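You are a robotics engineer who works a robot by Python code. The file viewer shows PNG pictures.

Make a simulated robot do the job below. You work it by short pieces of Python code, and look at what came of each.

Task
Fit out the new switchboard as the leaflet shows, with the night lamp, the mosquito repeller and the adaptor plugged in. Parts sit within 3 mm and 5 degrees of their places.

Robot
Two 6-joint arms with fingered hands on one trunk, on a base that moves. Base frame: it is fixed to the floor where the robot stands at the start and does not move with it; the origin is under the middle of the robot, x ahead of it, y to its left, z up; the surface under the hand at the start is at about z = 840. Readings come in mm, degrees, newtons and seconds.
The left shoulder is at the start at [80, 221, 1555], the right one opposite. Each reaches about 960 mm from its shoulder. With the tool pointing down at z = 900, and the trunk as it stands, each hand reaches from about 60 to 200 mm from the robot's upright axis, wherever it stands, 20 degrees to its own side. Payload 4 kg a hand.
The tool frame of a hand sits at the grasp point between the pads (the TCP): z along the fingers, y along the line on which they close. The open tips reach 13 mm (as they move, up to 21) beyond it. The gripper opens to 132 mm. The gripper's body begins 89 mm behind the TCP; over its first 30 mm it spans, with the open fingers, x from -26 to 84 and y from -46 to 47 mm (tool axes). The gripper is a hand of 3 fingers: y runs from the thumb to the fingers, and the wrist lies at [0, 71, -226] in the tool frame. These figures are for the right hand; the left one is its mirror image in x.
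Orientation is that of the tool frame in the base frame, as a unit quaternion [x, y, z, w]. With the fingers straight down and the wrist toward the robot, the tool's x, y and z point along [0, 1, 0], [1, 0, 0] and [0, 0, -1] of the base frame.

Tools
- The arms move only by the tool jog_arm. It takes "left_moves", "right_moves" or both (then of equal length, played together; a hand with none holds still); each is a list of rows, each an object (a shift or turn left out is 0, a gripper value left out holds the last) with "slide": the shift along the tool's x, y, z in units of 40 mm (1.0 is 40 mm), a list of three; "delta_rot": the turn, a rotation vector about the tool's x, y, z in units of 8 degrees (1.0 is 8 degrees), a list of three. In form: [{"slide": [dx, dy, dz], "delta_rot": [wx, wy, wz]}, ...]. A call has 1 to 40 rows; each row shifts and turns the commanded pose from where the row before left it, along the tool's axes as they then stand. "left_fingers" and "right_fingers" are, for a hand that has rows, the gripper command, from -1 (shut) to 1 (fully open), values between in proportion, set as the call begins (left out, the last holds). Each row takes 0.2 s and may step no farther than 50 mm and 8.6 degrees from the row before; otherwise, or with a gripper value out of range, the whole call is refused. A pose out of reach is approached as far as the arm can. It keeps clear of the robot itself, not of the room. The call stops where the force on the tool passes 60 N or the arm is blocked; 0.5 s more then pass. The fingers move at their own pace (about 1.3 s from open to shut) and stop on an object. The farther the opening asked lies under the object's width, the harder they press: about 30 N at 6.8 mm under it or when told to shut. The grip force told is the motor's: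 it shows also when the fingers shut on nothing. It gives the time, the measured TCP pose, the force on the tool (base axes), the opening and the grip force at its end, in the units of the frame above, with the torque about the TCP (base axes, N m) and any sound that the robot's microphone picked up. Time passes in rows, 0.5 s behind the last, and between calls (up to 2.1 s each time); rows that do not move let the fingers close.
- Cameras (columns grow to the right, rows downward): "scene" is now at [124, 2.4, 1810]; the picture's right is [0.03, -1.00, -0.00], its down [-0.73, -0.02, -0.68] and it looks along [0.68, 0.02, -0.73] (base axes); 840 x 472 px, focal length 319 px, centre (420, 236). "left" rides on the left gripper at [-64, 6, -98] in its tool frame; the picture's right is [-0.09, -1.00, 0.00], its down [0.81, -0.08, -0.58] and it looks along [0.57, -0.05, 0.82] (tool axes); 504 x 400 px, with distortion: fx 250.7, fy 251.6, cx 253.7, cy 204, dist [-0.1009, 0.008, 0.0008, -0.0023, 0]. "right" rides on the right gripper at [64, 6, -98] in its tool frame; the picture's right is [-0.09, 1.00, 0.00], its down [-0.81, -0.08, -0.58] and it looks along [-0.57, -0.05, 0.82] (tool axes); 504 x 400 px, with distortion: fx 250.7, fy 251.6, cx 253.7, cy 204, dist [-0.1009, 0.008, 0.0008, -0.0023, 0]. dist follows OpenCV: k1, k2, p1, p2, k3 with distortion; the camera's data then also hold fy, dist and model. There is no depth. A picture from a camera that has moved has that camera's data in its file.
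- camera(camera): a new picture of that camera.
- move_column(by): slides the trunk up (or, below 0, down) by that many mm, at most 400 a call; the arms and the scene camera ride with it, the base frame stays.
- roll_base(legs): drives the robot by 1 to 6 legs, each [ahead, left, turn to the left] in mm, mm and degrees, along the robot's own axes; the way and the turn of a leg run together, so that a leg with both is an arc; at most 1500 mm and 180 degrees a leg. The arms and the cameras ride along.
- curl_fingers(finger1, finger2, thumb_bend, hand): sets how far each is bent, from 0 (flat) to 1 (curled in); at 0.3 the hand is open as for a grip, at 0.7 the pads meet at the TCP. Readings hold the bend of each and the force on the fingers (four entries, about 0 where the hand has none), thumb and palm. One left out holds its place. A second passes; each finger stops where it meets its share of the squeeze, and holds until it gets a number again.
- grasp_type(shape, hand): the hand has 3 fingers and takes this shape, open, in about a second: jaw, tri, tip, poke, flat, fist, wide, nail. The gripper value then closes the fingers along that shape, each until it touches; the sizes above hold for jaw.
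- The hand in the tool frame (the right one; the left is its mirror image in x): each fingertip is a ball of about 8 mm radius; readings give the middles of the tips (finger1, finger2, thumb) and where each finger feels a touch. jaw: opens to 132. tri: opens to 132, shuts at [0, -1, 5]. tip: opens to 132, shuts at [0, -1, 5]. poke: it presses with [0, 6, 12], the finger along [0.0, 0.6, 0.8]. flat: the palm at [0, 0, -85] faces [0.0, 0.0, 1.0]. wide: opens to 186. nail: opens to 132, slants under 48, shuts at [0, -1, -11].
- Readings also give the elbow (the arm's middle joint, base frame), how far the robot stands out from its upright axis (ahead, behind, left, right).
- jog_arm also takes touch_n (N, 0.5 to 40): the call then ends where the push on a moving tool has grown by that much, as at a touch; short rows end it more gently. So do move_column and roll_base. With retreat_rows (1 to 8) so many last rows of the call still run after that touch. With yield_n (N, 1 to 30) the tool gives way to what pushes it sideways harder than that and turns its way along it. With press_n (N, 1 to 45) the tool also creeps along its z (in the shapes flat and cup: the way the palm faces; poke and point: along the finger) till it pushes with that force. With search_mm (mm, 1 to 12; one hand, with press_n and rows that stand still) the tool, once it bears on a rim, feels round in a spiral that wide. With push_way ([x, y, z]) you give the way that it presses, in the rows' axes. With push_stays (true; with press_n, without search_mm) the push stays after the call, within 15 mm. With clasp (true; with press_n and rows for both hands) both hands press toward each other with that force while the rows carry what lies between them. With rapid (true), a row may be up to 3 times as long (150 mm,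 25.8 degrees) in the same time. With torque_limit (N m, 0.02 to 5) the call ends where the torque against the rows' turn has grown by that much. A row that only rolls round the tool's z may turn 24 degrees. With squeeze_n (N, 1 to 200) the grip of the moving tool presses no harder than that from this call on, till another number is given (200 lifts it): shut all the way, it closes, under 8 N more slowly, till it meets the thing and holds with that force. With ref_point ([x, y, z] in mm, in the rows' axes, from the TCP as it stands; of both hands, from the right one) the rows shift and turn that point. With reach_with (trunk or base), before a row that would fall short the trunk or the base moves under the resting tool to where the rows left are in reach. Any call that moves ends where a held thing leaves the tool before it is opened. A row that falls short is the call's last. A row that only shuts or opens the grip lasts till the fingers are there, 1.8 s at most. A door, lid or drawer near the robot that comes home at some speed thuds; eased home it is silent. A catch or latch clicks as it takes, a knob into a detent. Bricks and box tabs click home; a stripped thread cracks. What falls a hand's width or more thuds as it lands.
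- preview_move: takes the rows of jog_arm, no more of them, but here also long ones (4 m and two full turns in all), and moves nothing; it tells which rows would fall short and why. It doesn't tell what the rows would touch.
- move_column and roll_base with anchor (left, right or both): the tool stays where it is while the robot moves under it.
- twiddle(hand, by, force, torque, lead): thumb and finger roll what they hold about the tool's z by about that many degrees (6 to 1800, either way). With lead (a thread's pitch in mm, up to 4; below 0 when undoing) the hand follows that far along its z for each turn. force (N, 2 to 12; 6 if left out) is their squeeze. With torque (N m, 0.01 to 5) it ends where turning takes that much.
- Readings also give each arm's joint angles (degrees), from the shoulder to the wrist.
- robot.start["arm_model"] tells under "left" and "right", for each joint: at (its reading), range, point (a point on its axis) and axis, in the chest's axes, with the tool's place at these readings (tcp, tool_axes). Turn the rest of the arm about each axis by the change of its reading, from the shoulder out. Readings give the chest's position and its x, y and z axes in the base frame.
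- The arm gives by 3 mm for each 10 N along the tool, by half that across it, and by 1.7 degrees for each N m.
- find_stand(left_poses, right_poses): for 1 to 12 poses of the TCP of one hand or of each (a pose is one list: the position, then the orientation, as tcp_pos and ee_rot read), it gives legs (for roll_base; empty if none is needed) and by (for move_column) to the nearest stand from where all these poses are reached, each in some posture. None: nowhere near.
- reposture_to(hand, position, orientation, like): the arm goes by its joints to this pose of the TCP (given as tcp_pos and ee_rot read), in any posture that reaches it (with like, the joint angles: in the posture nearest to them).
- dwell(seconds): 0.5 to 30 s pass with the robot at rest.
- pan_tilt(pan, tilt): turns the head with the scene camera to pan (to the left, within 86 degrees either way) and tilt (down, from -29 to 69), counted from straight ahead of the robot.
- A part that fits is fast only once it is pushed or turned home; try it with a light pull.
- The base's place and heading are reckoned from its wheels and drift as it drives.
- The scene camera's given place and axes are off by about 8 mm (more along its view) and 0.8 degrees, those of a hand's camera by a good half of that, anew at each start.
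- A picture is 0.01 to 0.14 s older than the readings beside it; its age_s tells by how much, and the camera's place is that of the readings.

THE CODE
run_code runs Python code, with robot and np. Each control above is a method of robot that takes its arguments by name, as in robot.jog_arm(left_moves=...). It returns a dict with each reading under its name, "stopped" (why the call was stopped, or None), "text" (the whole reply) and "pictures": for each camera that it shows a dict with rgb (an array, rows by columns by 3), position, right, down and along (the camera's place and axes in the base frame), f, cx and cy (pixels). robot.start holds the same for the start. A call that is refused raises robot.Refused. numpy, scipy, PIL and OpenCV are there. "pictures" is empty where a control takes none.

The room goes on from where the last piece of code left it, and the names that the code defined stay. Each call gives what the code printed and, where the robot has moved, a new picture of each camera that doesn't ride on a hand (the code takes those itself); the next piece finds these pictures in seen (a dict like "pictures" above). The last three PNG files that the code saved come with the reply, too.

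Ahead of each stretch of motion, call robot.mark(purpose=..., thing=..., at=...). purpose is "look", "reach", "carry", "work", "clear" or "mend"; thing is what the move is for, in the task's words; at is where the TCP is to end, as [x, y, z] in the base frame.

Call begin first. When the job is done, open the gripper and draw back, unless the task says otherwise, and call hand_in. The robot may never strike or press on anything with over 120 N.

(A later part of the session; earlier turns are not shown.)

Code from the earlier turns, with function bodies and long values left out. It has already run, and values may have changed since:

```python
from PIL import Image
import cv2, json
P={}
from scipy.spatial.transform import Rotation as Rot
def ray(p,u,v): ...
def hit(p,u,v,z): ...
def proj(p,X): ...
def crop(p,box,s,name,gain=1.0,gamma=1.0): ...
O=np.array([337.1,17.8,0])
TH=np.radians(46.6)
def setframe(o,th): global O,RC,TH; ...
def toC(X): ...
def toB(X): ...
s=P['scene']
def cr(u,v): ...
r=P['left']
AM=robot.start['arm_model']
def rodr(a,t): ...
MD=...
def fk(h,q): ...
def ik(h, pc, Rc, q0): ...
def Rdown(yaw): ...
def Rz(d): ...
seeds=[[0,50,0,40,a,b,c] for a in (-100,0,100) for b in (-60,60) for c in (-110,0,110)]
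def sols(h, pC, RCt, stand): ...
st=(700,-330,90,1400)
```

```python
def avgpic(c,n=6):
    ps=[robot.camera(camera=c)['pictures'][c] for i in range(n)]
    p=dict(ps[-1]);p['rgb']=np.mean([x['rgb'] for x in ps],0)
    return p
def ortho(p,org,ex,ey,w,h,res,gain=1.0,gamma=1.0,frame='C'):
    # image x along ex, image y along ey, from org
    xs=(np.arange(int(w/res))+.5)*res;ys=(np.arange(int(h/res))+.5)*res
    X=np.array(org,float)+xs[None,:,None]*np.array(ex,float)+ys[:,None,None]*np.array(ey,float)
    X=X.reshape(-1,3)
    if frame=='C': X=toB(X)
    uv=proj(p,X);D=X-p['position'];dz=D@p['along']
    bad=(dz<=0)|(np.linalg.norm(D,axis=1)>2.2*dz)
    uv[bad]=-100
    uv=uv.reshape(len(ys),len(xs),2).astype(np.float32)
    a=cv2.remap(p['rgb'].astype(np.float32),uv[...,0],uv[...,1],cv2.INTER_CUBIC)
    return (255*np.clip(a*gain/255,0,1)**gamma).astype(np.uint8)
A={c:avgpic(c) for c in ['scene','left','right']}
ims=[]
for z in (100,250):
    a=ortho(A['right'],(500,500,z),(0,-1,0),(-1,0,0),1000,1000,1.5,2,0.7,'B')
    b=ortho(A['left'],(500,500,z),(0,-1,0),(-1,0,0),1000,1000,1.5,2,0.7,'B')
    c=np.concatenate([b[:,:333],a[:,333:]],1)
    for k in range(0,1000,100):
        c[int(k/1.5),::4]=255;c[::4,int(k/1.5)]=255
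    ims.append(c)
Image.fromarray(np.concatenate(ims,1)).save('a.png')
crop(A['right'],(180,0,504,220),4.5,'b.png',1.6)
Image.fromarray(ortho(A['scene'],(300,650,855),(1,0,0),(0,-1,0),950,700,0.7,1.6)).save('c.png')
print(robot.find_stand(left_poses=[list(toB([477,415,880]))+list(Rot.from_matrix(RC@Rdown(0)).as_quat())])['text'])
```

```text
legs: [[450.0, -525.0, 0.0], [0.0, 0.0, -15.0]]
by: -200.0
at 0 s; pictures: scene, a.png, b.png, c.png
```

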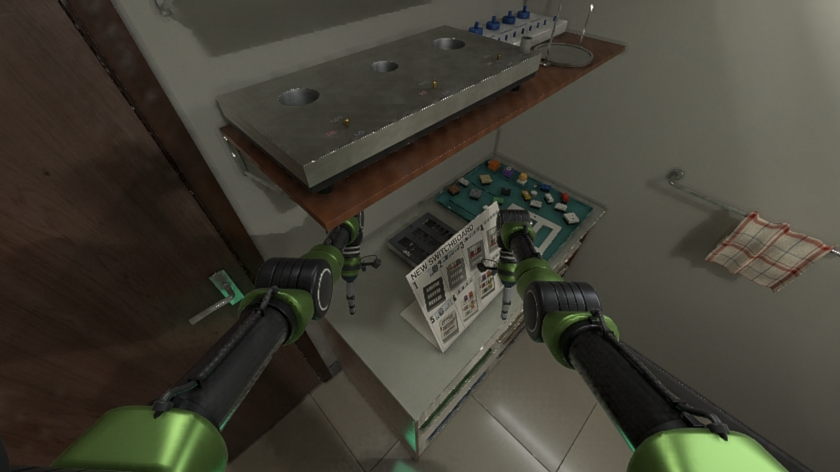

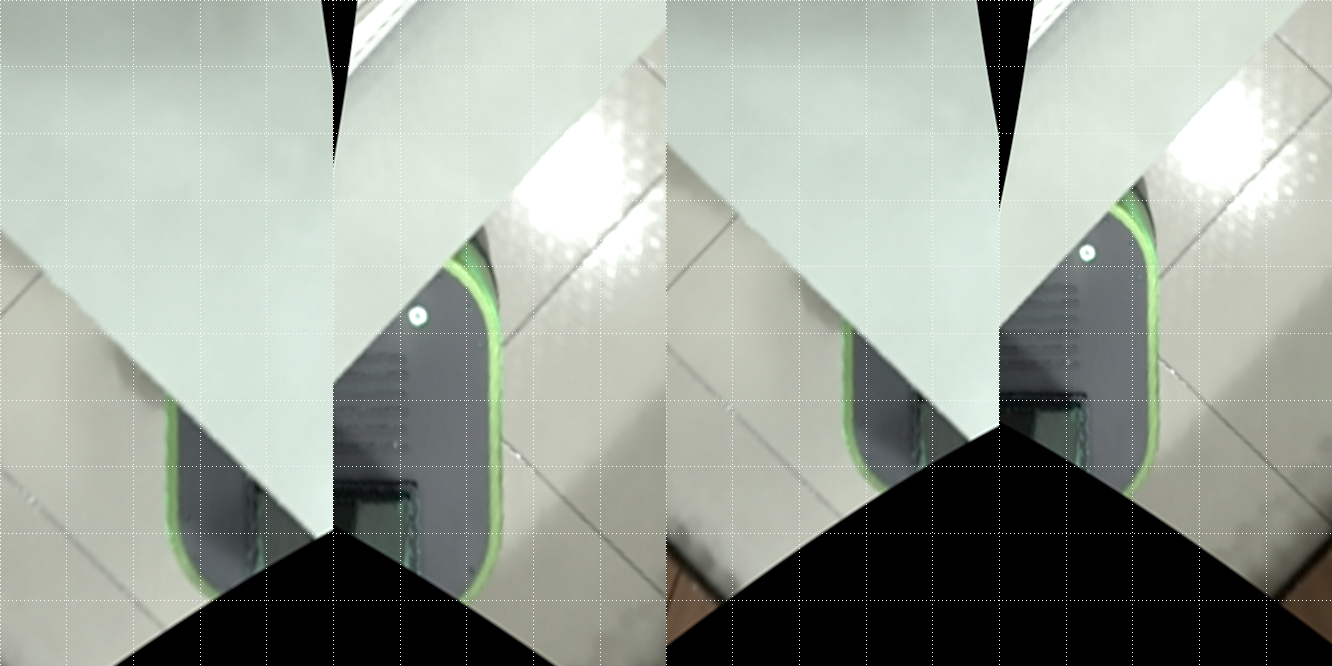

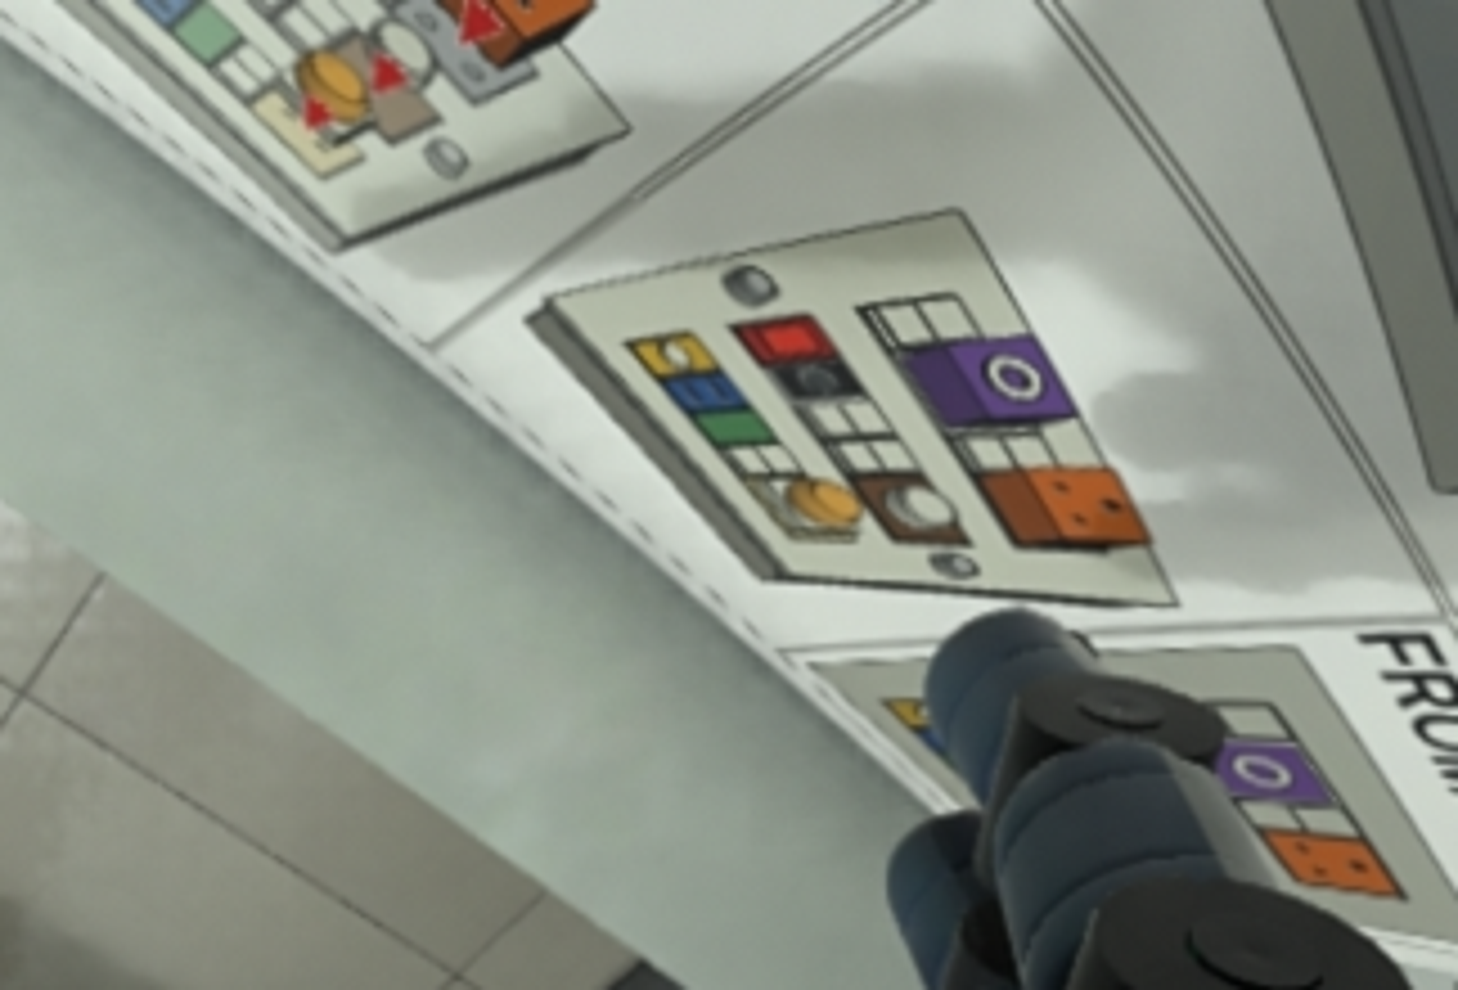

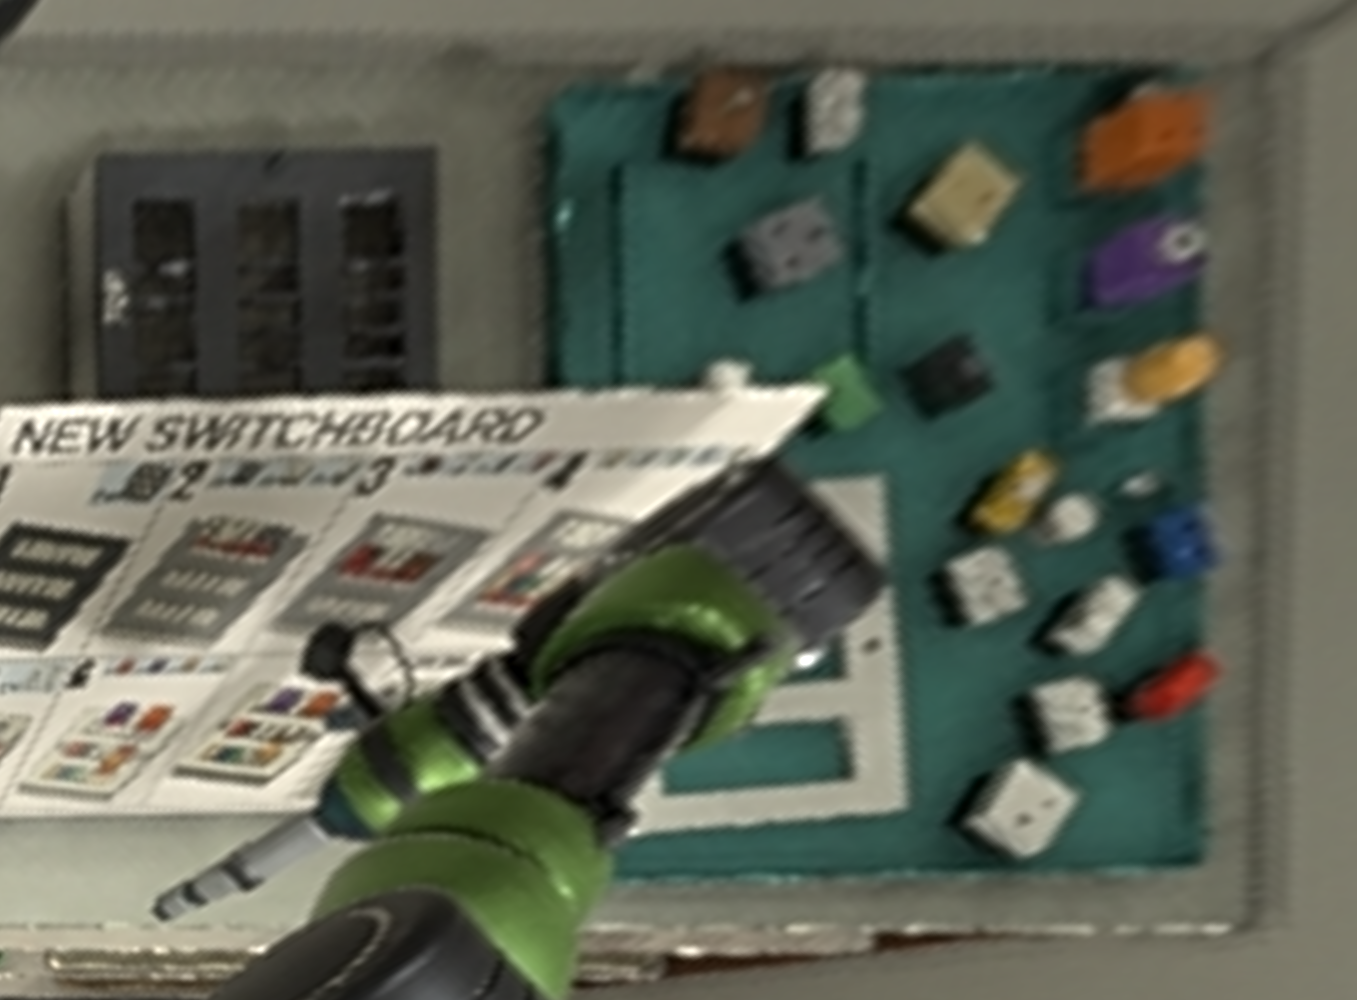

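```python
from scipy.spatial.transform import Slerp
S=dict(robot.start)
def upd(r):
    for k,v in r.items():
        if k not in('pictures',): S[k]=v
    return r
def pose(h='left'): return np.array(S[h+'_tcp_pos'],float),Rot.from_quat(S[h+'_ee_rot']).as_matrix()
def poseC(h='left'):
    p,R=pose(h);return toC(p),RC.T@R
def chestC():
    R=Rot.from_matrix(np.array(S['chest axes']).T).as_matrix()
    return toC(S['chest position']),RC.T@R
def standC():
    x,y,hd=S['robot x, y, heading'];c=toC([x,y,0])
    return np.array([c[0],c[1],hd+90-np.degrees(TH),S['chest position'][2]])
def chest_of(st):
    Rb=Rz(st[2]);return np.array([st[0],st[1],st[3]])+Rb@[5,-1,0],Rb@rodr([0,1,0],0.005)
def qnow(h='left'): return np.array(S[h+'_joint angles'],float)
def spheres(h,q,ch,opening=132):
    p,R,pts,axs=fk(h,q);L=[]
    for t in np.linspace(0.2,1,6): L.append((*(pts[1]+t*(pts[3]-pts[1])),55,0))
    L.append((*pts[3],78,1))
    for t in np.linspace(0,1,9): L.append((*(pts[4]+t*(pts[5]-pts[4])),46 if t<.3 else 38,2))
    L.append((*pts[5],58,3))
    for t in (50,85,120): L.append((*(pts[5]-axs[6]*t*(1 if h=='left' else -1)),38,4))
    sx=-1 if h=='left' else 1
    for x,y,z,r in [(0,0,-115,45),(0,25,-100,30),(0,-25,-100,30),(sx*66,6,-104,24)]: L.append((*(p+R@[x,y,z]),r,5))
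    o=opening/2+8
    for sg in(-1,1):
        for y,z,r in [(o,4,10),(o*.75+22,-25,16),(o*.45+32,-55,20)]: L.append((*(p+R@[0,sg*y,z]),r,6))
    L=np.array(L);L[:,:3]=L[:,:3]@ch[1].T+ch[0]
    return L
def dbox(X,lo,hi):
    d=np.maximum(np.array(lo)-X,X-np.array(hi))
    return np.linalg.norm(np.maximum(d,0),axis=1)+np.minimum(d.max(1),0)
LF=dict(u0=188,u1=642,v0=79,v1=242,z1=1087)
WALL=dict(v=605,u=1203)
def clear(L):
    X=L[:,:3];r=L[:,3];out={}
    e=np.array([0,LF['v1']-LF['v0'],LF['z1']-840.]);ln=np.linalg.norm(e);e/=ln;n=np.array([0,-e[2],e[1]])
    Y=X-[0,LF['v0'],840];Y=np.c_[Y[:,0],Y@e,Y@n]
    out['leaf']=dbox(Y,[LF['u0'],0,-4],[LF['u1'],ln,2])-r
    out['shelf']=dbox(X,[0,195,1420],[1210,620,1700])-r
    out['brk']=np.minimum(dbox(X,[20,350,1220],[110,620,1430]),dbox(X,[1090,350,1220],[1190,620,1430]))-r
    out['counter']=dbox(X,[0,-35,0],[1210,620,840])-r
    out['back']=WALL['v']-X[:,1]-r
    out['right']=WALL['u']-X[:,0]-r
    out['towel']=dbox(X,[1105,-700,700],[1210,-130,1120])-r
    out['cab']=X[:,1]+1000-r
    return {k:(round(float(v.min())),int(L[v.argmin(),4])) for k,v in out.items()}
def worst(cs):
    return {k:min(c[k] for c in cs) for k in cs[0]}
def ikC(h,pC,R,ch,q0): return ik(h,ch[1].T@(np.array(pC,float)-ch[0]),ch[1].T@R,q0)
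def fkC(h,q,ch):
    p,R,_,_=fk(h,q);return ch[0]+ch[1]@p,ch[1]@R
CAML=None
p,R=pose('left');c=P['left'];CAML=(R.T@(c['position']-p),R.T@np.c_[c['right'],c['down'],c['along']])
print(CAML[0],CAML[1]*100)
def tool_for_cam(cp,look,roll):
    a=np.array(look,float);a/=np.linalg.norm(a)
    r=np.cross([0,0,1],a);r/=np.linalg.norm(r);d=np.cross(a,r)   # upside-down picture at roll 0
    Rc=np.c_[r,d,a]@Rz(roll);R=Rc@CAML[1].T
    return np.array(cp)-R@CAML[0],R
nrm=np.array([0,-.835,.55])
for st in [(-110,-385,18,1554),(-50,-385,18,1554)]:
  for roll in (-60,-45,-30,-15,0,15,30):
    pc,Rc=tool_for_cam(np.array([300,165,970])+nrm*175,-nrm,roll)
    q,e=ikC('left',pc,Rc,chest_of(st),qnow())
    L=spheres('left',q,chest_of(st))
    print(roll,round(e),q.round(0),pc.round(0),clear(L)['leaf'],fk('left',q)[2][3].round(0))
ch=chestC()
qR=np.array([3,-38,0,78,0,-80,0.])
for t in np.linspace(0,1,9):
    q=qnow('right')*(1-t)+qR*t
    print(fk('right',q)[0].round(0),clear(spheres('right',q,ch)))
print(clear(spheres('right',qR,chest_of((820,-340,15,1350)))))
```

```text
[-64.2   6.3 -98.2] [[ -9.2  81.5  57.2]
 [-99.6  -7.6  -5.3]
 [  0.  -57.4  81.9]]
-60 0 [ 10.  -0.   0. 101.  -7. -96.  12.] [ 303.  116. 1000.] (38, 6) [ 110.  227. -375.]
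-45 0 [   9.    5.    0.   97.  -13. -107.    2.] [302. 115. 999.] (38, 6) [ 144.  231. -370.]
-30 0 [   7.   10.    0.   91.  -21. -115.   -9.] [302. 115. 999.] (38, 6) [ 177.  233. -362.]
-15 35 [   5.   15.    0.   84.  -30. -115.  -20.] [301. 115. 999.] (26, 6) [ 208.  232. -351.]
0 53 [   2.   20.    0.   76.  -40. -115.  -32.] [300. 115. 999.] (18, 6) [ 237.  228. -339.]
15 55 [   0.   24.    0.   66.  -50. -115.  -42.] [299. 115. 999.] (16, 6) [ 262.  221. -326.]
30 45 [  -2.   28.    0.   55.  -59. -115.  -52.] [298. 115. 999.] (19, 6) [ 285.  213. -311.]
-60 0 [ 15.  -8.   0. 109.  -6. -96.   7.] [ 303.  116. 1000.] (38, 6) [  59.  217. -376.]
-45 0 [  13.   -3.    0.  106.  -13. -107.   -2.] [302. 115. 999.] (38, 6) [  92.  225. -376.]
-30 2 [  11.    2.    0.  101.  -22. -115.  -13.] [302. 115. 999.] (37, 6) [ 124.  230. -373.]
-15 40 [   8.    6.    0.   95.  -32. -115.  -25.] [301. 115. 999.] (24, 6) [ 154.  232. -368.]
0 59 [   5.   11.    0.   88.  -43. -115.  -37.] [300. 115. 999.] (15, 6) [ 181.  230. -361.]
15 62 [   2.   14.    0.   80.  -53. -115.  -48.] [299. 115. 999.] (13, 6) [ 204.  226. -353.]
30 53 [  -0.   17.    0.   72.  -63. -115.  -59.] [298. 115. 999.] (16, 6) [ 222.  220. -346.]
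[ 637. -224. -560.] {'leaf': (66, 6), 'shelf': (174, 3), 'brk': (352, 5), 'counter': (138, 6), 'back': (466, 3), 'right': (707, 3), 'towel': (649, 3), 'cab': (637, 0)}
[ 580. -227. -639.] {'leaf': (57, 6), 'shelf': (263, 3), 'brk': (374, 3), 'counter': (59, 6), 'back': (508, 3), 'right': (747, 3), 'towel': (669, 3), 'cab': (630, 0)}
[ 512. -228. -708.] {'leaf': (71, 6), 'shelf': (347, 3), 'brk': (399, 3), 'counter': (-9, 6), 'back': (556, 3), 'right': (795, 3), 'towel': (706, 3), 'cab': (622, 0)}
[ 434. -229. -764.] {'leaf': (121, 5), 'shelf': (421, 1), 'brk': (439, 3), 'counter': (8, 6), 'back': (611, 3), 'right': (850, 3), 'towel': (755, 3), 'cab': (614, 0)}
[ 350. -229. -807.] {'leaf': (174, 5), 'shelf': (468, 0), 'brk': (489, 3), 'counter': (57, 5), 'back': (669, 3), 'right': (911, 3), 'towel': (813, 3), 'cab': (604, 0)}
[ 262. -227. -835.] {'leaf': (221, 3), 'shelf': (490, 0), 'brk': (544, 3), 'counter': (116, 5), 'back': (729, 3), 'right': (976, 3), 'towel': (878, 3), 'cab': (573, 1)}
[ 171. -225. -848.] {'leaf': (285, 3), 'shelf': (500, 0), 'brk': (601, 3), 'counter': (168, 3), 'back': (789, 3), 'right': (1043, 3), 'towel': (945, 3), 'cab': (527, 1)}
[  82. -221. -847.] {'leaf': (361, 3), 'shelf': (510, 0), 'brk': (653, 3), 'counter': (224, 3), 'back': (848, 3), 'right': (1110, 3), 'towel': (1012, 3), 'cab': (482, 1)}
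[  -4. -217. -831.] {'leaf': (440, 3), 'shelf': (519, 0), 'brk': (677, 0), 'counter': (283, 3), 'back': (904, 3), 'right': (1175, 3), 'towel': (1077, 3), 'cab': (442, 1)}
{'leaf': (612, 1), 'shelf': (694, 0), 'brk': (854, 0), 'counter': (426, 5), 'back': (1066, 5), 'right': (202, 3), 'towel': (104, 3), 'cab': (346, 1)}
at 0 s; pictures: none, as the robot has not moved
```

```python
from scipy.interpolate import PchipInterpolator
def rows_from(p0,R0,poses):
    rows=[];p,R=p0,R0
    for pn,Rn in poses:
        rows.append(dict(slide=[float(x) for x in R.T@(pn-p)/40],delta_rot=[float(x) for x in np.degrees(Rot.from_matrix(R.T@Rn).as_rotvec())/8]))
        p,R=pn,Rn
    return rows
def resample(dense,vmax=42,wmax=7.5,n=None,ease=True):
    # dense list of (p,R) -> evenly paced rows with soft start and end
    d=[0]
    for (a,A_),(b,B_) in zip(dense[:-1],dense[1:]):
        d.append(d[-1]+max(np.linalg.norm(b-a)/vmax,np.degrees(Rot.from_matrix(A_.T@B_).magnitude())/wmax,1e-6))
    d=np.array(d);T=d[-1]
    if n is None:
        n=max(1,int(np.ceil(T+(1.0 if ease and T>1.5 else 0))))
    w=np.ones(n)
    if ease and n>=3 and n>=T+1: w[0]=w[-1]=.5
    ss=np.cumsum(w)/w.sum()*T
    sl=Slerp(d,Rot.from_matrix([x[1] for x in dense]));Pp=np.array([x[0] for x in dense])
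    return [(np.array([np.interp(s_,d,Pp[:,i]) for i in range(3)]),sl(min(s_,T)).as_matrix()) for s_ in ss]
def qpath(qs,n=60):
    qs=np.array(qs,float);d=np.r_[0,np.cumsum(np.linalg.norm(np.diff(qs,axis=0),axis=1))]
    f=PchipInterpolator(d,qs) if len(qs)>2 else (lambda t:qs[0]+(qs[1]-qs[0])*np.array(t)[:,None]/d[-1])
    return f(np.linspace(0,d[-1],n))
ch=chestC()
qR=np.array([3,-38,0,78,0,-80,0.]);qL=np.array([9,5,0,97,-13,-107,2.])
QR=qpath([qnow('right'),[0,12,0,78,0,-105,0],qR]);QL=qpath([qnow('left'),qL])
print(worst([clear(spheres('right',q,ch)) for q in QR]));print(worst([clear(spheres('left',q,ch)) for q in QL]))
def sim_legs(st,legs,n=12):
    st=np.array(st,float);out=[]
    for a,l,t in legs:
        for k in range(n):
            st=st.copy();st[2]+=t/n/2;st[:2]+=(Rz(st[2])@[a/n,l/n,0])[:2];st[2]+=t/n/2;out.append(st)
    return out
def leg_to(st,tg):
    # arc leg (body-frame twist) from stand st to target (u,v,heading)
    t=tg[2]-st[2];d=(Rz(st[2]+t/2).T@[tg[0]-st[0],tg[1]-st[1],0])[:2]
    if abs(t)>1e-3: d*=np.radians(t/2)/np.sin(np.radians(t/2))
    return [float(d[0]),float(d[1]),float(t)]
def base_clear(st):
    pts=np.array([[x,y,0] for x in(-190,190) for y in(-150,150)])@Rz(st[2]).T+[st[0],st[1],0]
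    e=np.concatenate([np.linspace(pts[i],pts[j],12) for i,j in[(0,1),(1,3),(3,2),(2,0)]]);e[:,2]=100
    return round(float(dbox(e,[0,0,-1000],[1300,620,840]).min()-100)),round(float(1203-e[:,0].max()-100))
st=standC();print(st)
l1=leg_to(st,(-150,-450,18));l2=leg_to((-150,-450,18),(-110,-400,18));print(l1,l2)
for s_ in sim_legs(st,[l1])[::1]+sim_legs((-150,-450,18,1554),[l2],2):
    print(s_,base_clear(s_),clear(spheres('left',qL,chest_of(s_)))['leaf'],clear(spheres('right',qR,chest_of(s_)))['cab'])
dl=resample([fkC('left',q,ch) for q in QL]);dr=resample([fkC('right',q,ch) for q in QR]);print(len(dl),len(dr))
```

```text
{'leaf': (63, 6), 'shelf': (153, 3), 'brk': (343, 5), 'counter': (11, 6), 'back': (466, 3), 'right': (707, 3), 'towel': (649, 3), 'cab': (442, 1)}
{'leaf': (53, 5), 'shelf': (26, 1), 'brk': (-49, 2), 'counter': (79, 6), 'back': (142, 6), 'right': (1001, 3), 'towel': (1033, 5), 'cab': (927, 0)}
[-232.2 -243.2   43.6 1554.4]
[-35.597856837887, -221.52532915879806, -25.6] [53.49311037055351, 35.19214603975978, 0.0]
[-221.9 -258.8   41.5 1554.4] (48, 1083) (174, 5) (424, 1)
[-212.2 -274.8   39.3 1554.4] (49, 1073) (142, 5) (406, 1)
[-203.1 -291.1   37.2 1554.4] (48, 1064) (114, 5) (389, 1)
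[-194.6 -307.8   35.1 1554.4] (46, 1056) (89, 5) (371, 1)
[-186.7 -324.8   32.9 1554.4] (45, 1049) (63, 6) (353, 1)
[-179.5 -342.    30.8 1554.4] (49, 1042) (26, 6) (336, 1)
[-172.9 -359.5   28.7 1554.4] (58, 1037) (-12, 6) (318, 1)
[-167.  -377.2   26.5 1554.4] (71, 1033) (-10, 6) (301, 1)
[-161.7 -395.2   24.4 1554.4] (87, 1030) (11, 6) (284, 1)
[-157.1 -413.3   22.3 1554.4] (106, 1027) (39, 6) (267, 1)
[-153.2 -431.6   20.1 1554.4] (127, 1026) (65, 6) (250, 1)
[-150.  -450.    18.  1554.4] (149, 1026) (91, 6) (233, 1)
[-130. -425.   18. 1554.] (124, 1006) (70, 6) (258, 1)
[-110. -400.   18. 1554.] (99, 986) (49, 6) (283, 1)
7 23
at 0 s; pictures: none, as the robot has not moved
```

```python
QR=qpath([qnow('right'),[0,10,0,90,0,-110,0],qR])
print(worst([clear(spheres('right',q,ch)) for q in QR]))
a=(-200,-440,36);b=(-110,-410,18)
l1=leg_to(st,a);l2=leg_to(a,b);print(l1,l2)
for s_ in sim_legs(st,[l1,l2],8):
    print(s_,base_clear(s_),clear(spheres('left',qL,chest_of(s_)))['leaf'],clear(spheres('right',qR,chest_of(s_)))['cab'])
def plan_q(h,Q,n=None,**k):
    ch=chestC();p0,R0=poseC(h);f=[fkC(h,q,ch) for q in Q]
    dp=p0-f[0][0];dR=Rot.from_matrix(R0@f[0][1].T).as_rotvec()
    f=[(p+dp*(1-t),Rot.from_rotvec(dR*(1-t)).as_matrix()@R) for (p,R),t in zip(f,np.linspace(0,1,len(f)))]
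    return rows_from(p0,R0,resample(f,n=n,**k))
rr=plan_q('right',QR);rl=plan_q('left',QL,n=len(rr));print(len(rr))
print(robot.preview_move(left_moves=rl,right_moves=rr)['text'])
crop(A['scene'],(200,100,330,230),8,'a.png',1.8)
```

```text
{'leaf': (64, 6), 'shelf': (123, 3), 'brk': (332, 5), 'counter': (46, 6), 'back': (465, 3), 'right': (706, 3), 'towel': (649, 3), 'cab': (442, 1)}
[-101.32185801651617, -171.89768694255739, -7.600000000000001] [94.19719498827023, -14.187219919274453, -18.0]
[-226.7 -267.6   42.6 1554.4] (58, 1088) (189, 5) (416, 1)
[-221.7 -292.    41.7 1554.4] (70, 1083) (173, 5) (391, 1)
[-217.  -316.5   40.7 1554.4] (81, 1078) (160, 5) (366, 1)
[-212.8 -341.1   39.8 1554.4] (92, 1074) (151, 5) (340, 1)
[-209.  -365.7   38.8 1554.4] (102, 1070) (140, 6) (315, 1)
[-205.6 -390.4   37.9 1554.4] (114, 1067) (121, 6) (290, 1)
[-202.6 -415.2   36.9 1554.4] (129, 1064) (107, 6) (264, 1)
[-200.  -440.    36.  1554.4] (147, 1061) (95, 6) (239, 1)
[-189.3 -434.7   33.7 1554.4] (134, 1051) (59, 6) (244, 1)
[-178.5 -429.9   31.5 1554.4] (124, 1041) (25, 6) (248, 1)
[-167.4 -425.4   29.2 1554.4] (115, 1031) (10, 6) (253, 1)
[-156.2 -421.5   27.  1554.4] (109, 1022) (18, 6) (257, 1)
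[-144.8 -417.9   24.7 1554.4] (105, 1012) (28, 6) (261, 1)
[-133.3 -414.8   22.5 1554.4] (104, 1003) (39, 6) (265, 1)
[-121.7 -412.2   20.2 1554.4] (106, 995) (48, 6) (269, 1)
[-110.  -410.    18.  1554.4] (109, 986) (57, 6) (273, 1)
25
every row is in reach
left fingertips at the last pose, as now bent (base frame): [[610.0, 347.0, 1037.0], [605.0, 369.0, 1043.0], [485.0, 348.0, 956.0]]
right fingertips at the last pose, as now bent (base frame): [[72.0, -209.0, 720.0], [70.0, -233.0, 720.0], [-78.0, -214.0, 720.0]]
at 0 s; pictures: scene, a.png
```

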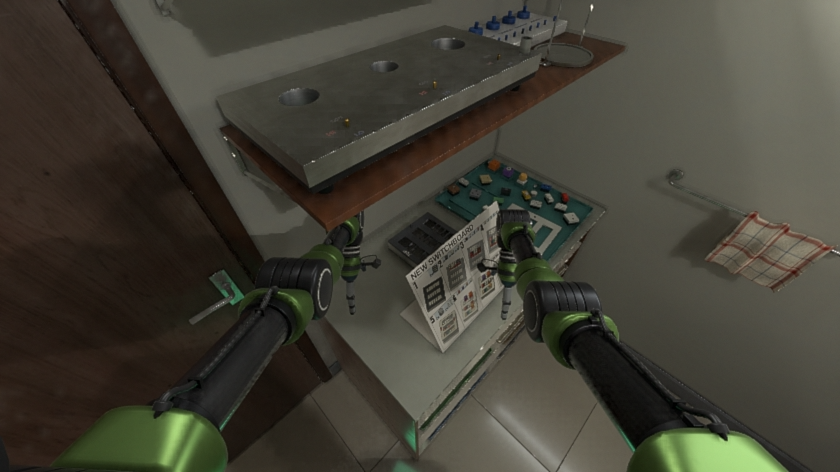

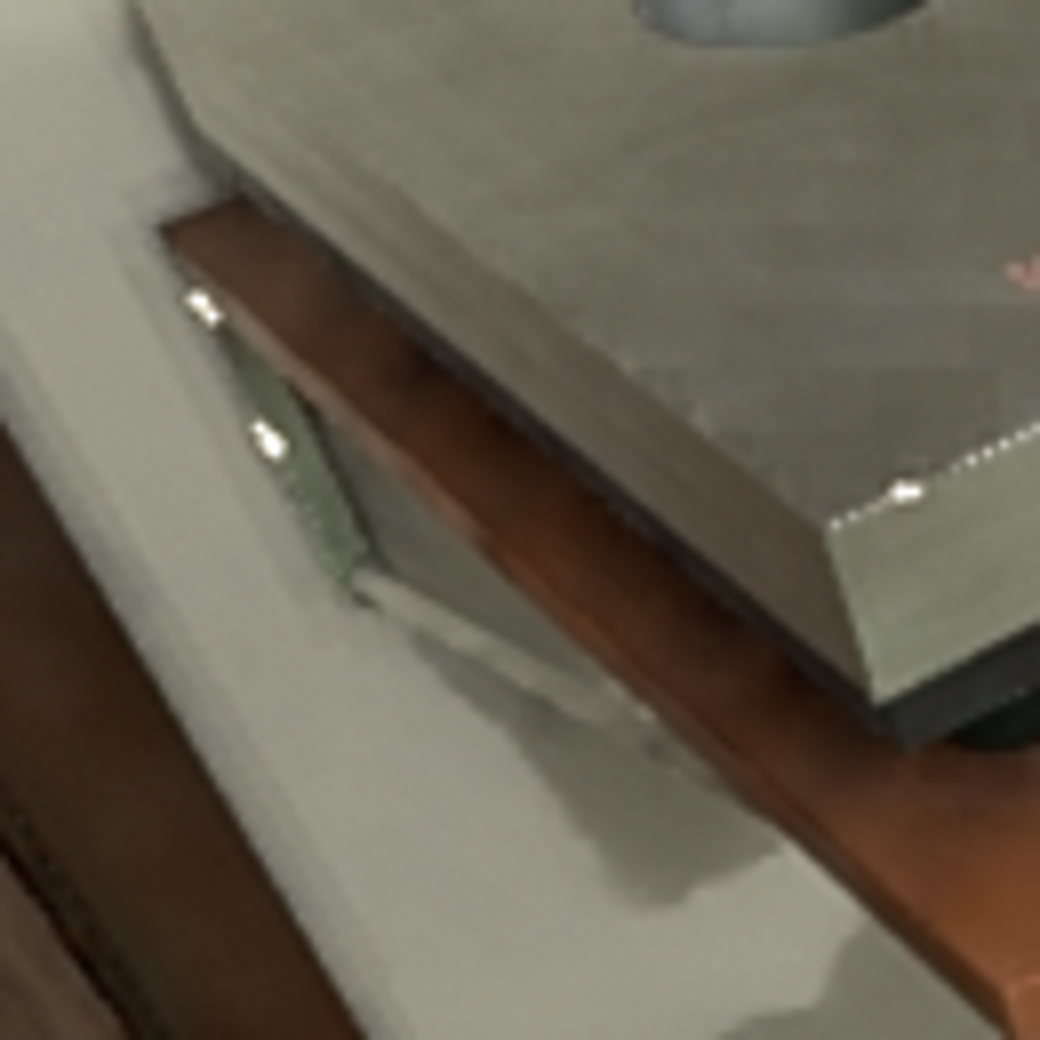

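```python
best=[]
for au in(-260,-230,-200,-170):
  for av in(-440,-470,-500):
    a=(au,av,18);b=(-110,-415,18)
    ss=sim_legs(st,[leg_to(st,a),leg_to(a,b)],8)
    best.append((min(min(clear(spheres('left',qL,chest_of(s_)))['leaf'][0],base_clear(s_)[0]) for s_ in ss),a))
print(sorted(best)[::-1][:8])
robot.mark(purpose='look',thing='leaflet',at=[float(x) for x in toB([302,90,999])])
r=upd(robot.jog_arm(left_moves=rl,right_moves=rr));print(r['text'])
print(fkC('left',qnow(),chestC())[0],poseC()[0])
```

```text
[(41, (-260, -500, 18)), (35, (-260, -470, 18)), (22, (-230, -470, 18)), (22, (-230, -500, 18)), (22, (-260, -440, 18)), (8, (-230, -440, 18)), (6, (-200, -440, 18)), (5, (-200, -500, 18))]
time_s: 1.1
left_tcp_pos: [651.4, 219.4, 980.7]
left_ee_rot: [0.705, 0.709, 0.02, 0.007]
left_wrist_force: [1.3, 0.1, 0.6]
left_torque: [0.03, 0.01, 0.01]
left_opening: 132.1
left_grip_force: 0.1
left_shape: jaw
left_bend: [0.3, 0.3, 0.3]
left_finger forces: [0.0, 0.1, 0.1, 0.0, 0.0, 0.0]
left_fingertips: [[-12.7, 73.4, 5.7], [11.5, 73.8, 5.3], [0.1, -74.9, 3.9]]
left_joint angles: [-0.5, 48.6, 0.0, 26.8, -0.3, -113.0, 1.2]
left_elbow: [386.4, 219.4, 1334.8]
right_tcp_pos: [669.6, -223.7, 1006.4]
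right_ee_rot: [0.706, 0.706, 0.037, 0.034]
right_wrist_force: [0.1, 0.3, 0.9]
right_torque: [0.01, -0.01, 0.01]
right_opening: 131.9
right_grip_force: 0.0
right_shape: jaw
right_bend: [0.3, 0.3, 0.3]
right_finger forces: [0.0, 0.0, 0.1, 0.0, 0.0, 0.1]
right_fingertips: [[11.8, 74.0, 5.2], [-12.2, 74.1, 5.4], [0.0, -74.9, 4.3]]
right_joint angles: [0.3, 46.7, 0.0, 35.6, 0.0, -116.3, -0.4]
right_elbow: [380.7, -220.5, 1322.7]
right hand out of reach, approached as far as the arm can: row 2 (row 2: joint 5 at its end (1 is at the shoulder); short by 23.0 mm and 5.0 degrees)
left joints allow a turn about the tool's z of: [170.0, -170.0]
right joints allow a turn about the tool's z of: [170.0, -170.0]
trunk travel left (down, up): [-807.0, 33.0]
robot x, y, heading: [1.3, 0.6, 0.2]
stands out: [772.0, 290.0, 293.0, 293.0]
chest position: [6.2, 0.4, 1554.6]
chest axes: [[1.0, 0.0, -0.0042], [0.0, 1.0, 0.0001], [0.0042, -0.0001, 1.0]]
head pan, tilt: [1.6, 47.0]
[ 86.2 359.  983.8] [ 89.8 362.4 980.7]
at 1 s; pictures: scene
```

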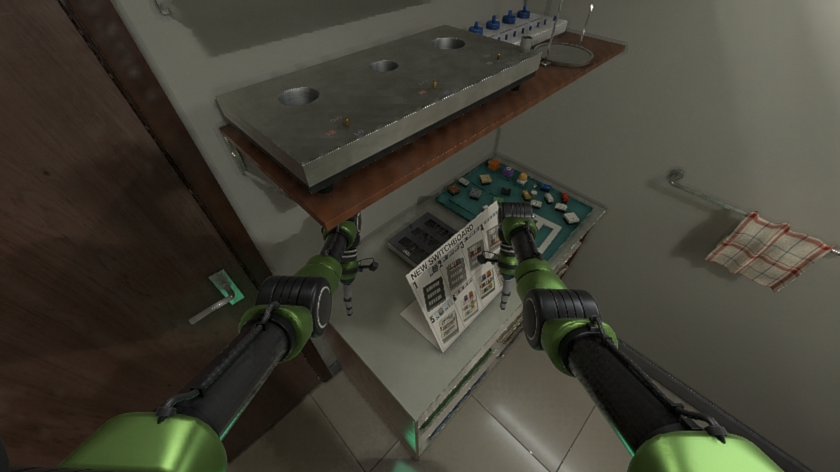

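```python
ch=chestC()
for vias in ([[0,33,0,46,0,-107,0],[0,0,0,90,0,-104,0]],[[0,38,0,40,0,-108,0],[0,0,0,88,0,-102,0]],[[6,36,0,44,0,-108,0],[8,0,0,88,0,-102,0]]):
    QR=qpath([qnow('right')]+vias+[qR])
    print(worst([clear(spheres('right',q,ch)) for q in QR]))
QL=qpath([qnow('left'),[3,35,0,48,-4,-107,1],qL])
print(worst([clear(spheres('left',q,ch)) for q in QL]))
rr=plan_q('right',QR);rl=plan_q('left',QL,n=len(rr));print(len(rr))
print(robot.preview_move(left_moves=rl,right_moves=rr)['text'])
print(rr[:3])
```

```text
{'leaf': (45, 6), 'shelf': (153, 3), 'brk': (345, 5), 'counter': (35, 6), 'back': (464, 3), 'right': (706, 3), 'towel': (652, 3), 'cab': (442, 1)}
{'leaf': (44, 6), 'shelf': (153, 3), 'brk': (345, 5), 'counter': (35, 6), 'back': (464, 3), 'right': (706, 3), 'towel': (652, 3), 'cab': (442, 1)}
{'leaf': (64, 6), 'shelf': (153, 3), 'brk': (345, 5), 'counter': (57, 6), 'back': (464, 3), 'right': (699, 3), 'towel': (622, 3), 'cab': (442, 1)}
{'leaf': (61, 5), 'shelf': (56, 1), 'brk': (-45, 2), 'counter': (75, 6), 'back': (138, 6), 'right': (1012, 3), 'towel': (1042, 5), 'cab': (927, 0)}
21
every row is in reach
left fingertips at the last pose, as now bent (base frame): [[611.0, 348.0, 1036.0], [605.0, 370.0, 1042.0], [486.0, 348.0, 955.0]]
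right fingertips at the last pose, as now bent (base frame): [[73.0, -209.0, 717.0], [71.0, -233.0, 717.0], [-77.0, -214.0, 718.0]]
[{'slide': [-0.3477274030935955, -0.1445239386461186, 0.3567169318738803], 'delta_rot': [-0.16303308705858457, -0.0285220227716165, 0.1767828959631651]}, {'slide': [-0.7006522353635026, -0.3385438391305877, 0.68495464624565], 'delta_rot': [-0.35291386870625086, -0.06960330645059122, 0.36103336425294313]}, {'slide': [-0.42612059116079015, -0.6281902242290526, 0.6721240424192086], 'delta_rot': [-0.299257789259445, -0.05086960629416081, 0.22406071853367754]}]
at 1 s; pictures: scene
```

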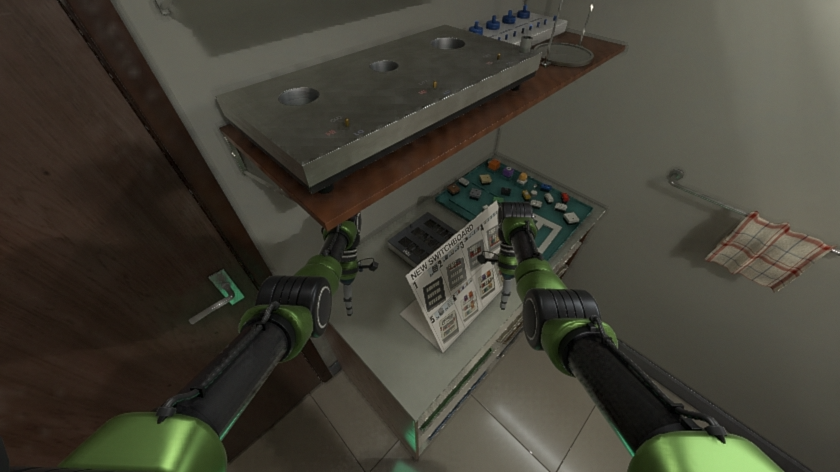

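```python
def brief(r,h='left'):
    p,R=poseC(h)
    print('t',r.get('time_s'),'stop',r.get('stopped'),'pC',p,'q',S[h+'_joint angles'],'F',S[h+'_wrist_force'],'T',S[h+'_torque'],'open',S[h+'_opening'],'grip',S[h+'_grip_force'],'stand',standC())
    known=('time_s','left_','right_','trunk travel','robot x','stands out','chest ','head pan','left joints allow','right joints allow')
    for l in r['text'].split('\n'):
        if not l.startswith(known): print('  >>',l)
robot.mark(purpose='look',thing='leaflet',at=[float(x) for x in toB([302,90,999])])
r=upd(robot.jog_arm(left_moves=rl,right_moves=rr));brief(r);brief(r,'right')
print(fkC('left',qnow(),chestC())[0],poseC()[0],r['stands out'])
```

```text
t 5.9 stop None pC [ -78.8  385.2 1001.3] q [9.3, 4.4, 0.0, 97.9, -12.8, -107.4, 1.6] F [1.1, 0.6, -0.2] T [0.01, 0.03, 0.0] open 132.1 grip 0.0 stand [-232.2 -243.2   43.6 1556.9]
t 5.9 stop None pC [ -84.3 -404.1  721.5] q [1.2, -38.1, 0.0, 77.5, 1.0, -79.2, 1.7] F [0.3, 0.4, 0.0] T [0.01, -0.01, -0.06] open 131.9 grip 0.0 stand [-232.2 -243.2   43.6 1556.9]
[ -81.6  382.1 1004.4] [ -78.8  385.2 1001.3] [623.0, 290.0, 380.0, 294.0]
at 6 s; pictures: scene
```

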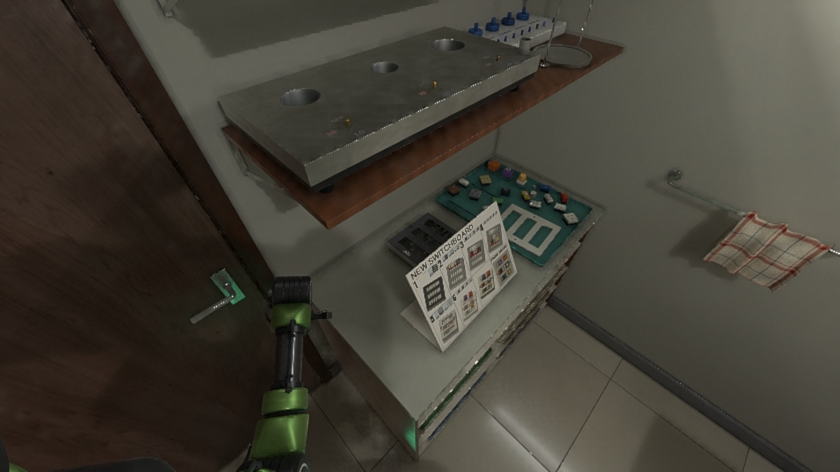

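```python
A0=avgpic('scene')
st=standC();a=(-260,-490,18);b=(-110,-415,18)
legs=[leg_to(st,a),leg_to(a,b)]
ss=sim_legs(st,legs,10)
print(worst([clear(spheres('left',qnow(),chest_of(s_))) for s_ in ss]),min(base_clear(s_)[0] for s_ in ss))
robot.mark(purpose='look',thing='leaflet',at=[float(x) for x in toB([302,85,999])])
r=upd(robot.roll_base(legs=legs));brief(r)
L1=avgpic('left')
e=np.array([0,LF['v1']-LF['v0'],LF['z1']-840.]);ln=np.linalg.norm(e);e/=ln
Image.fromarray(ortho(L1,(170,LF['v1']+10*e[1],LF['z1']+10*e[2]),(1,0,0),-e,490,320,0.33,1.3)).save('a.png')
crop(L1,(0,0,504,400),2,'b.png',1.3)
```

```text
{'leaf': (42, 6), 'shelf': (141, 3), 'brk': (56, 3), 'counter': (107, 6), 'back': (197, 6), 'right': (838, 6), 'towel': (777, 6), 'cab': (695, 0)} 60
t 9.3 stop None pC [ 298.8   87.5 1000. ] q [9.2, 4.3, 0.0, 97.9, -12.9, -107.1, 1.7] F [-1.1, -0.2, -0.2] T [-0.01, 0.0, 0.01] open 132.1 grip 0.1 stand [-111.5 -414.4   17.7 1555. ]
at 9 s; pictures: scene, a.png, b.png
```

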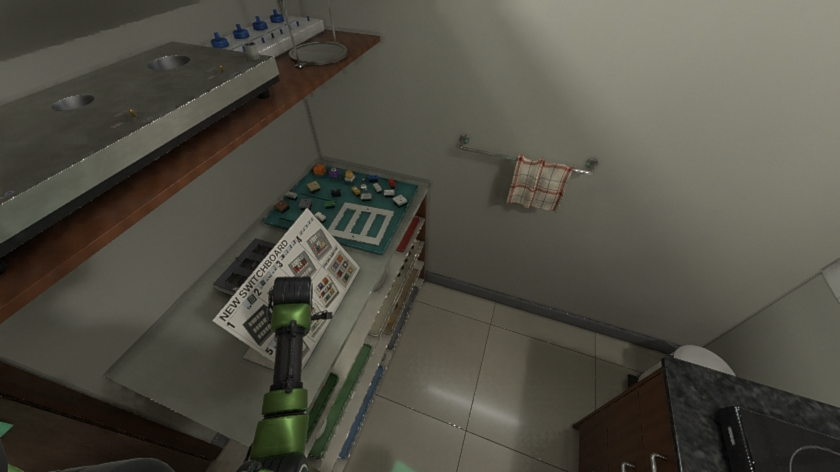

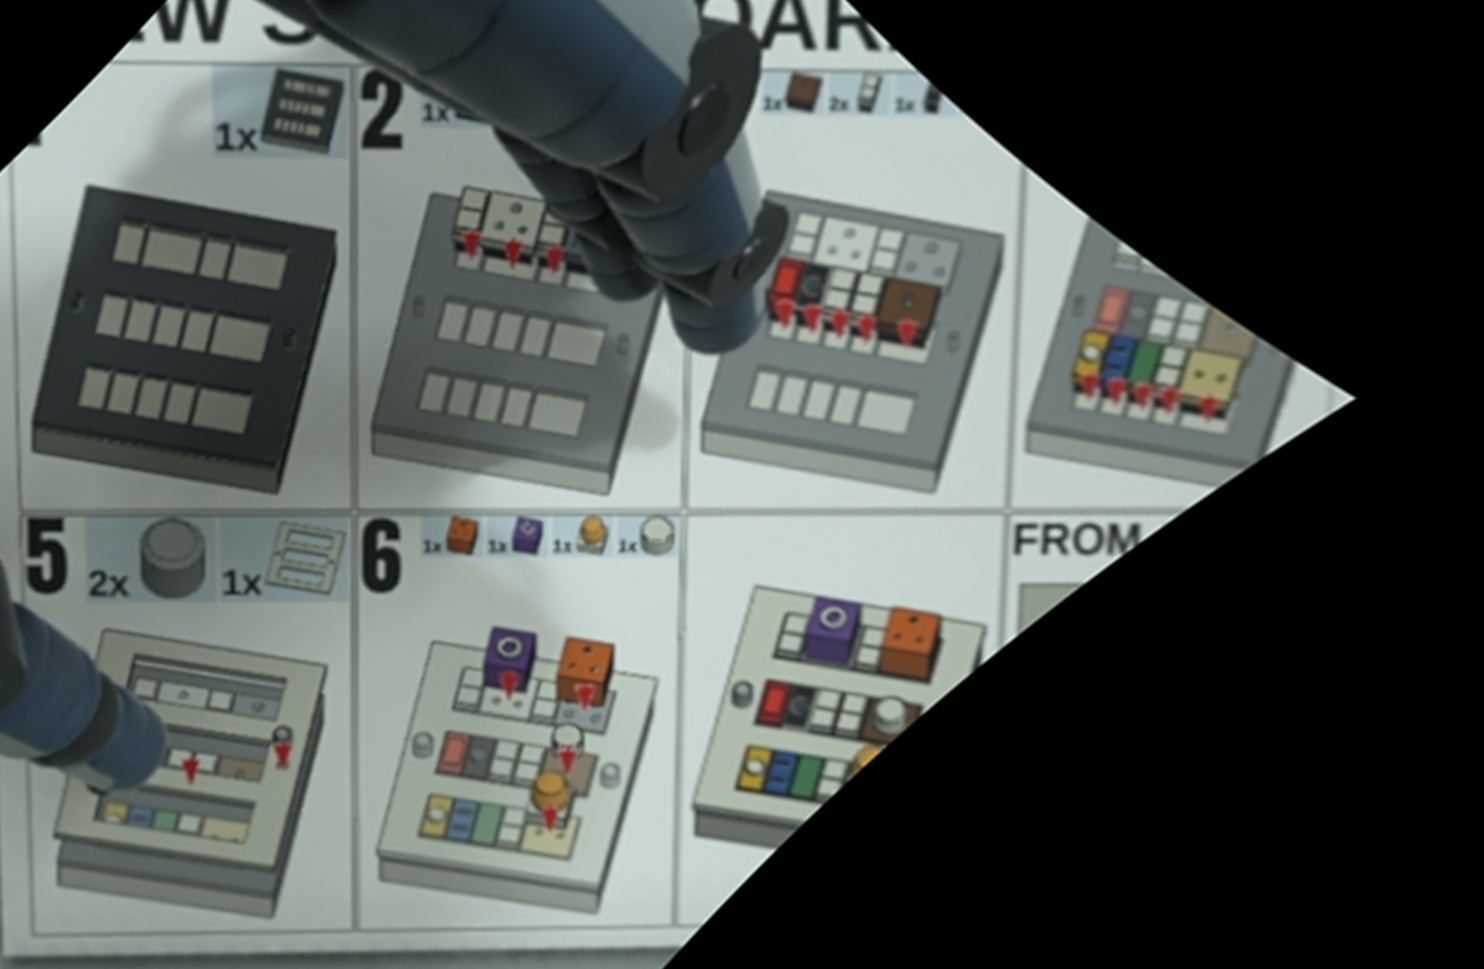

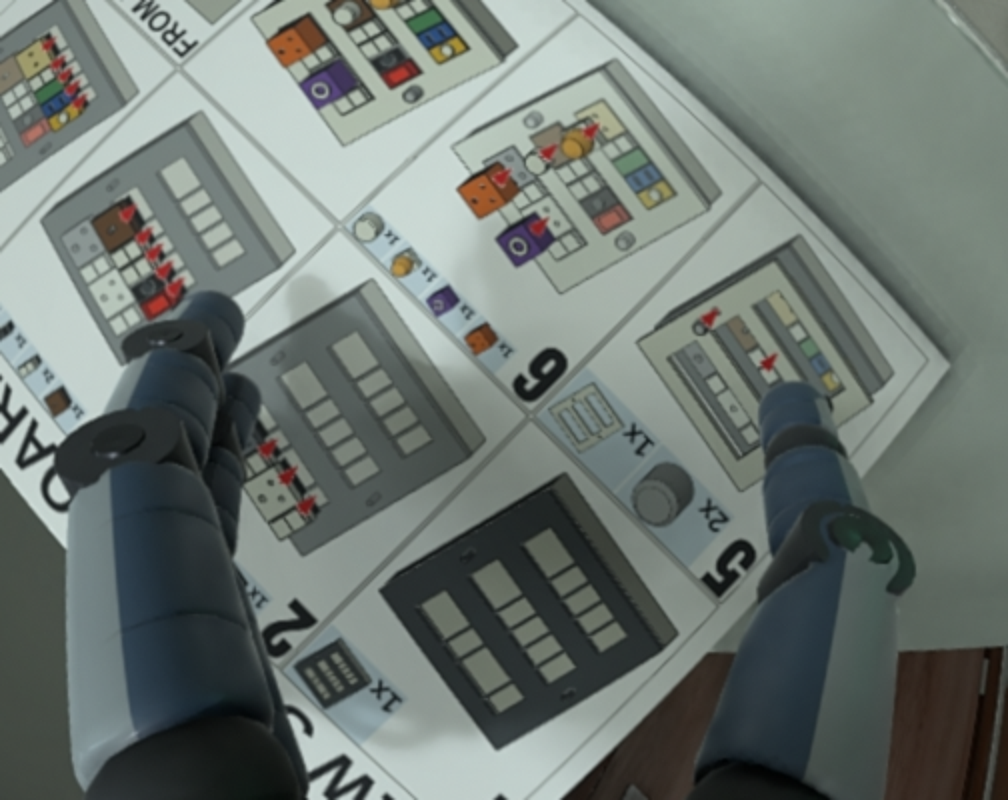

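```python
A1=avgpic('scene')
crop(A1,(280,140,480,472),4,'c.png',1.5)
st=standC();b=(115,-412,18)
legs=[leg_to(st,b)]
robot.mark(purpose='look',thing='leaflet',at=[float(x) for x in toB([525,88,1000])])
r=upd(robot.roll_base(legs=legs));brief(r)
L2=avgpic('left')
Image.fromarray(ortho(L2,(290,LF['v1']+10*e[1],LF['z1']+10*e[2]),(1,0,0),-e,380,320,0.27,1.2)).save('a.png')
Image.fromarray(ortho(L1,(180,LF['v1']-25*e[1],LF['z1']-25*e[2]),(1,0,0),-e,330,280,0.23,1.2)).save('b.png')
```

```text
t 11.7 stop None pC [525.3  93.1 999.8] q [9.2, 4.3, 0.0, 97.9, -12.9, -107.1, 1.7] F [0.6, 0.2, 0.7] T [0.04, 0.03, 0.01] open 132.1 grip 0.0 stand [ 115.8 -408.9   18.  1555. ]
at 12 s; pictures: scene, c.png, a.png, b.png
```

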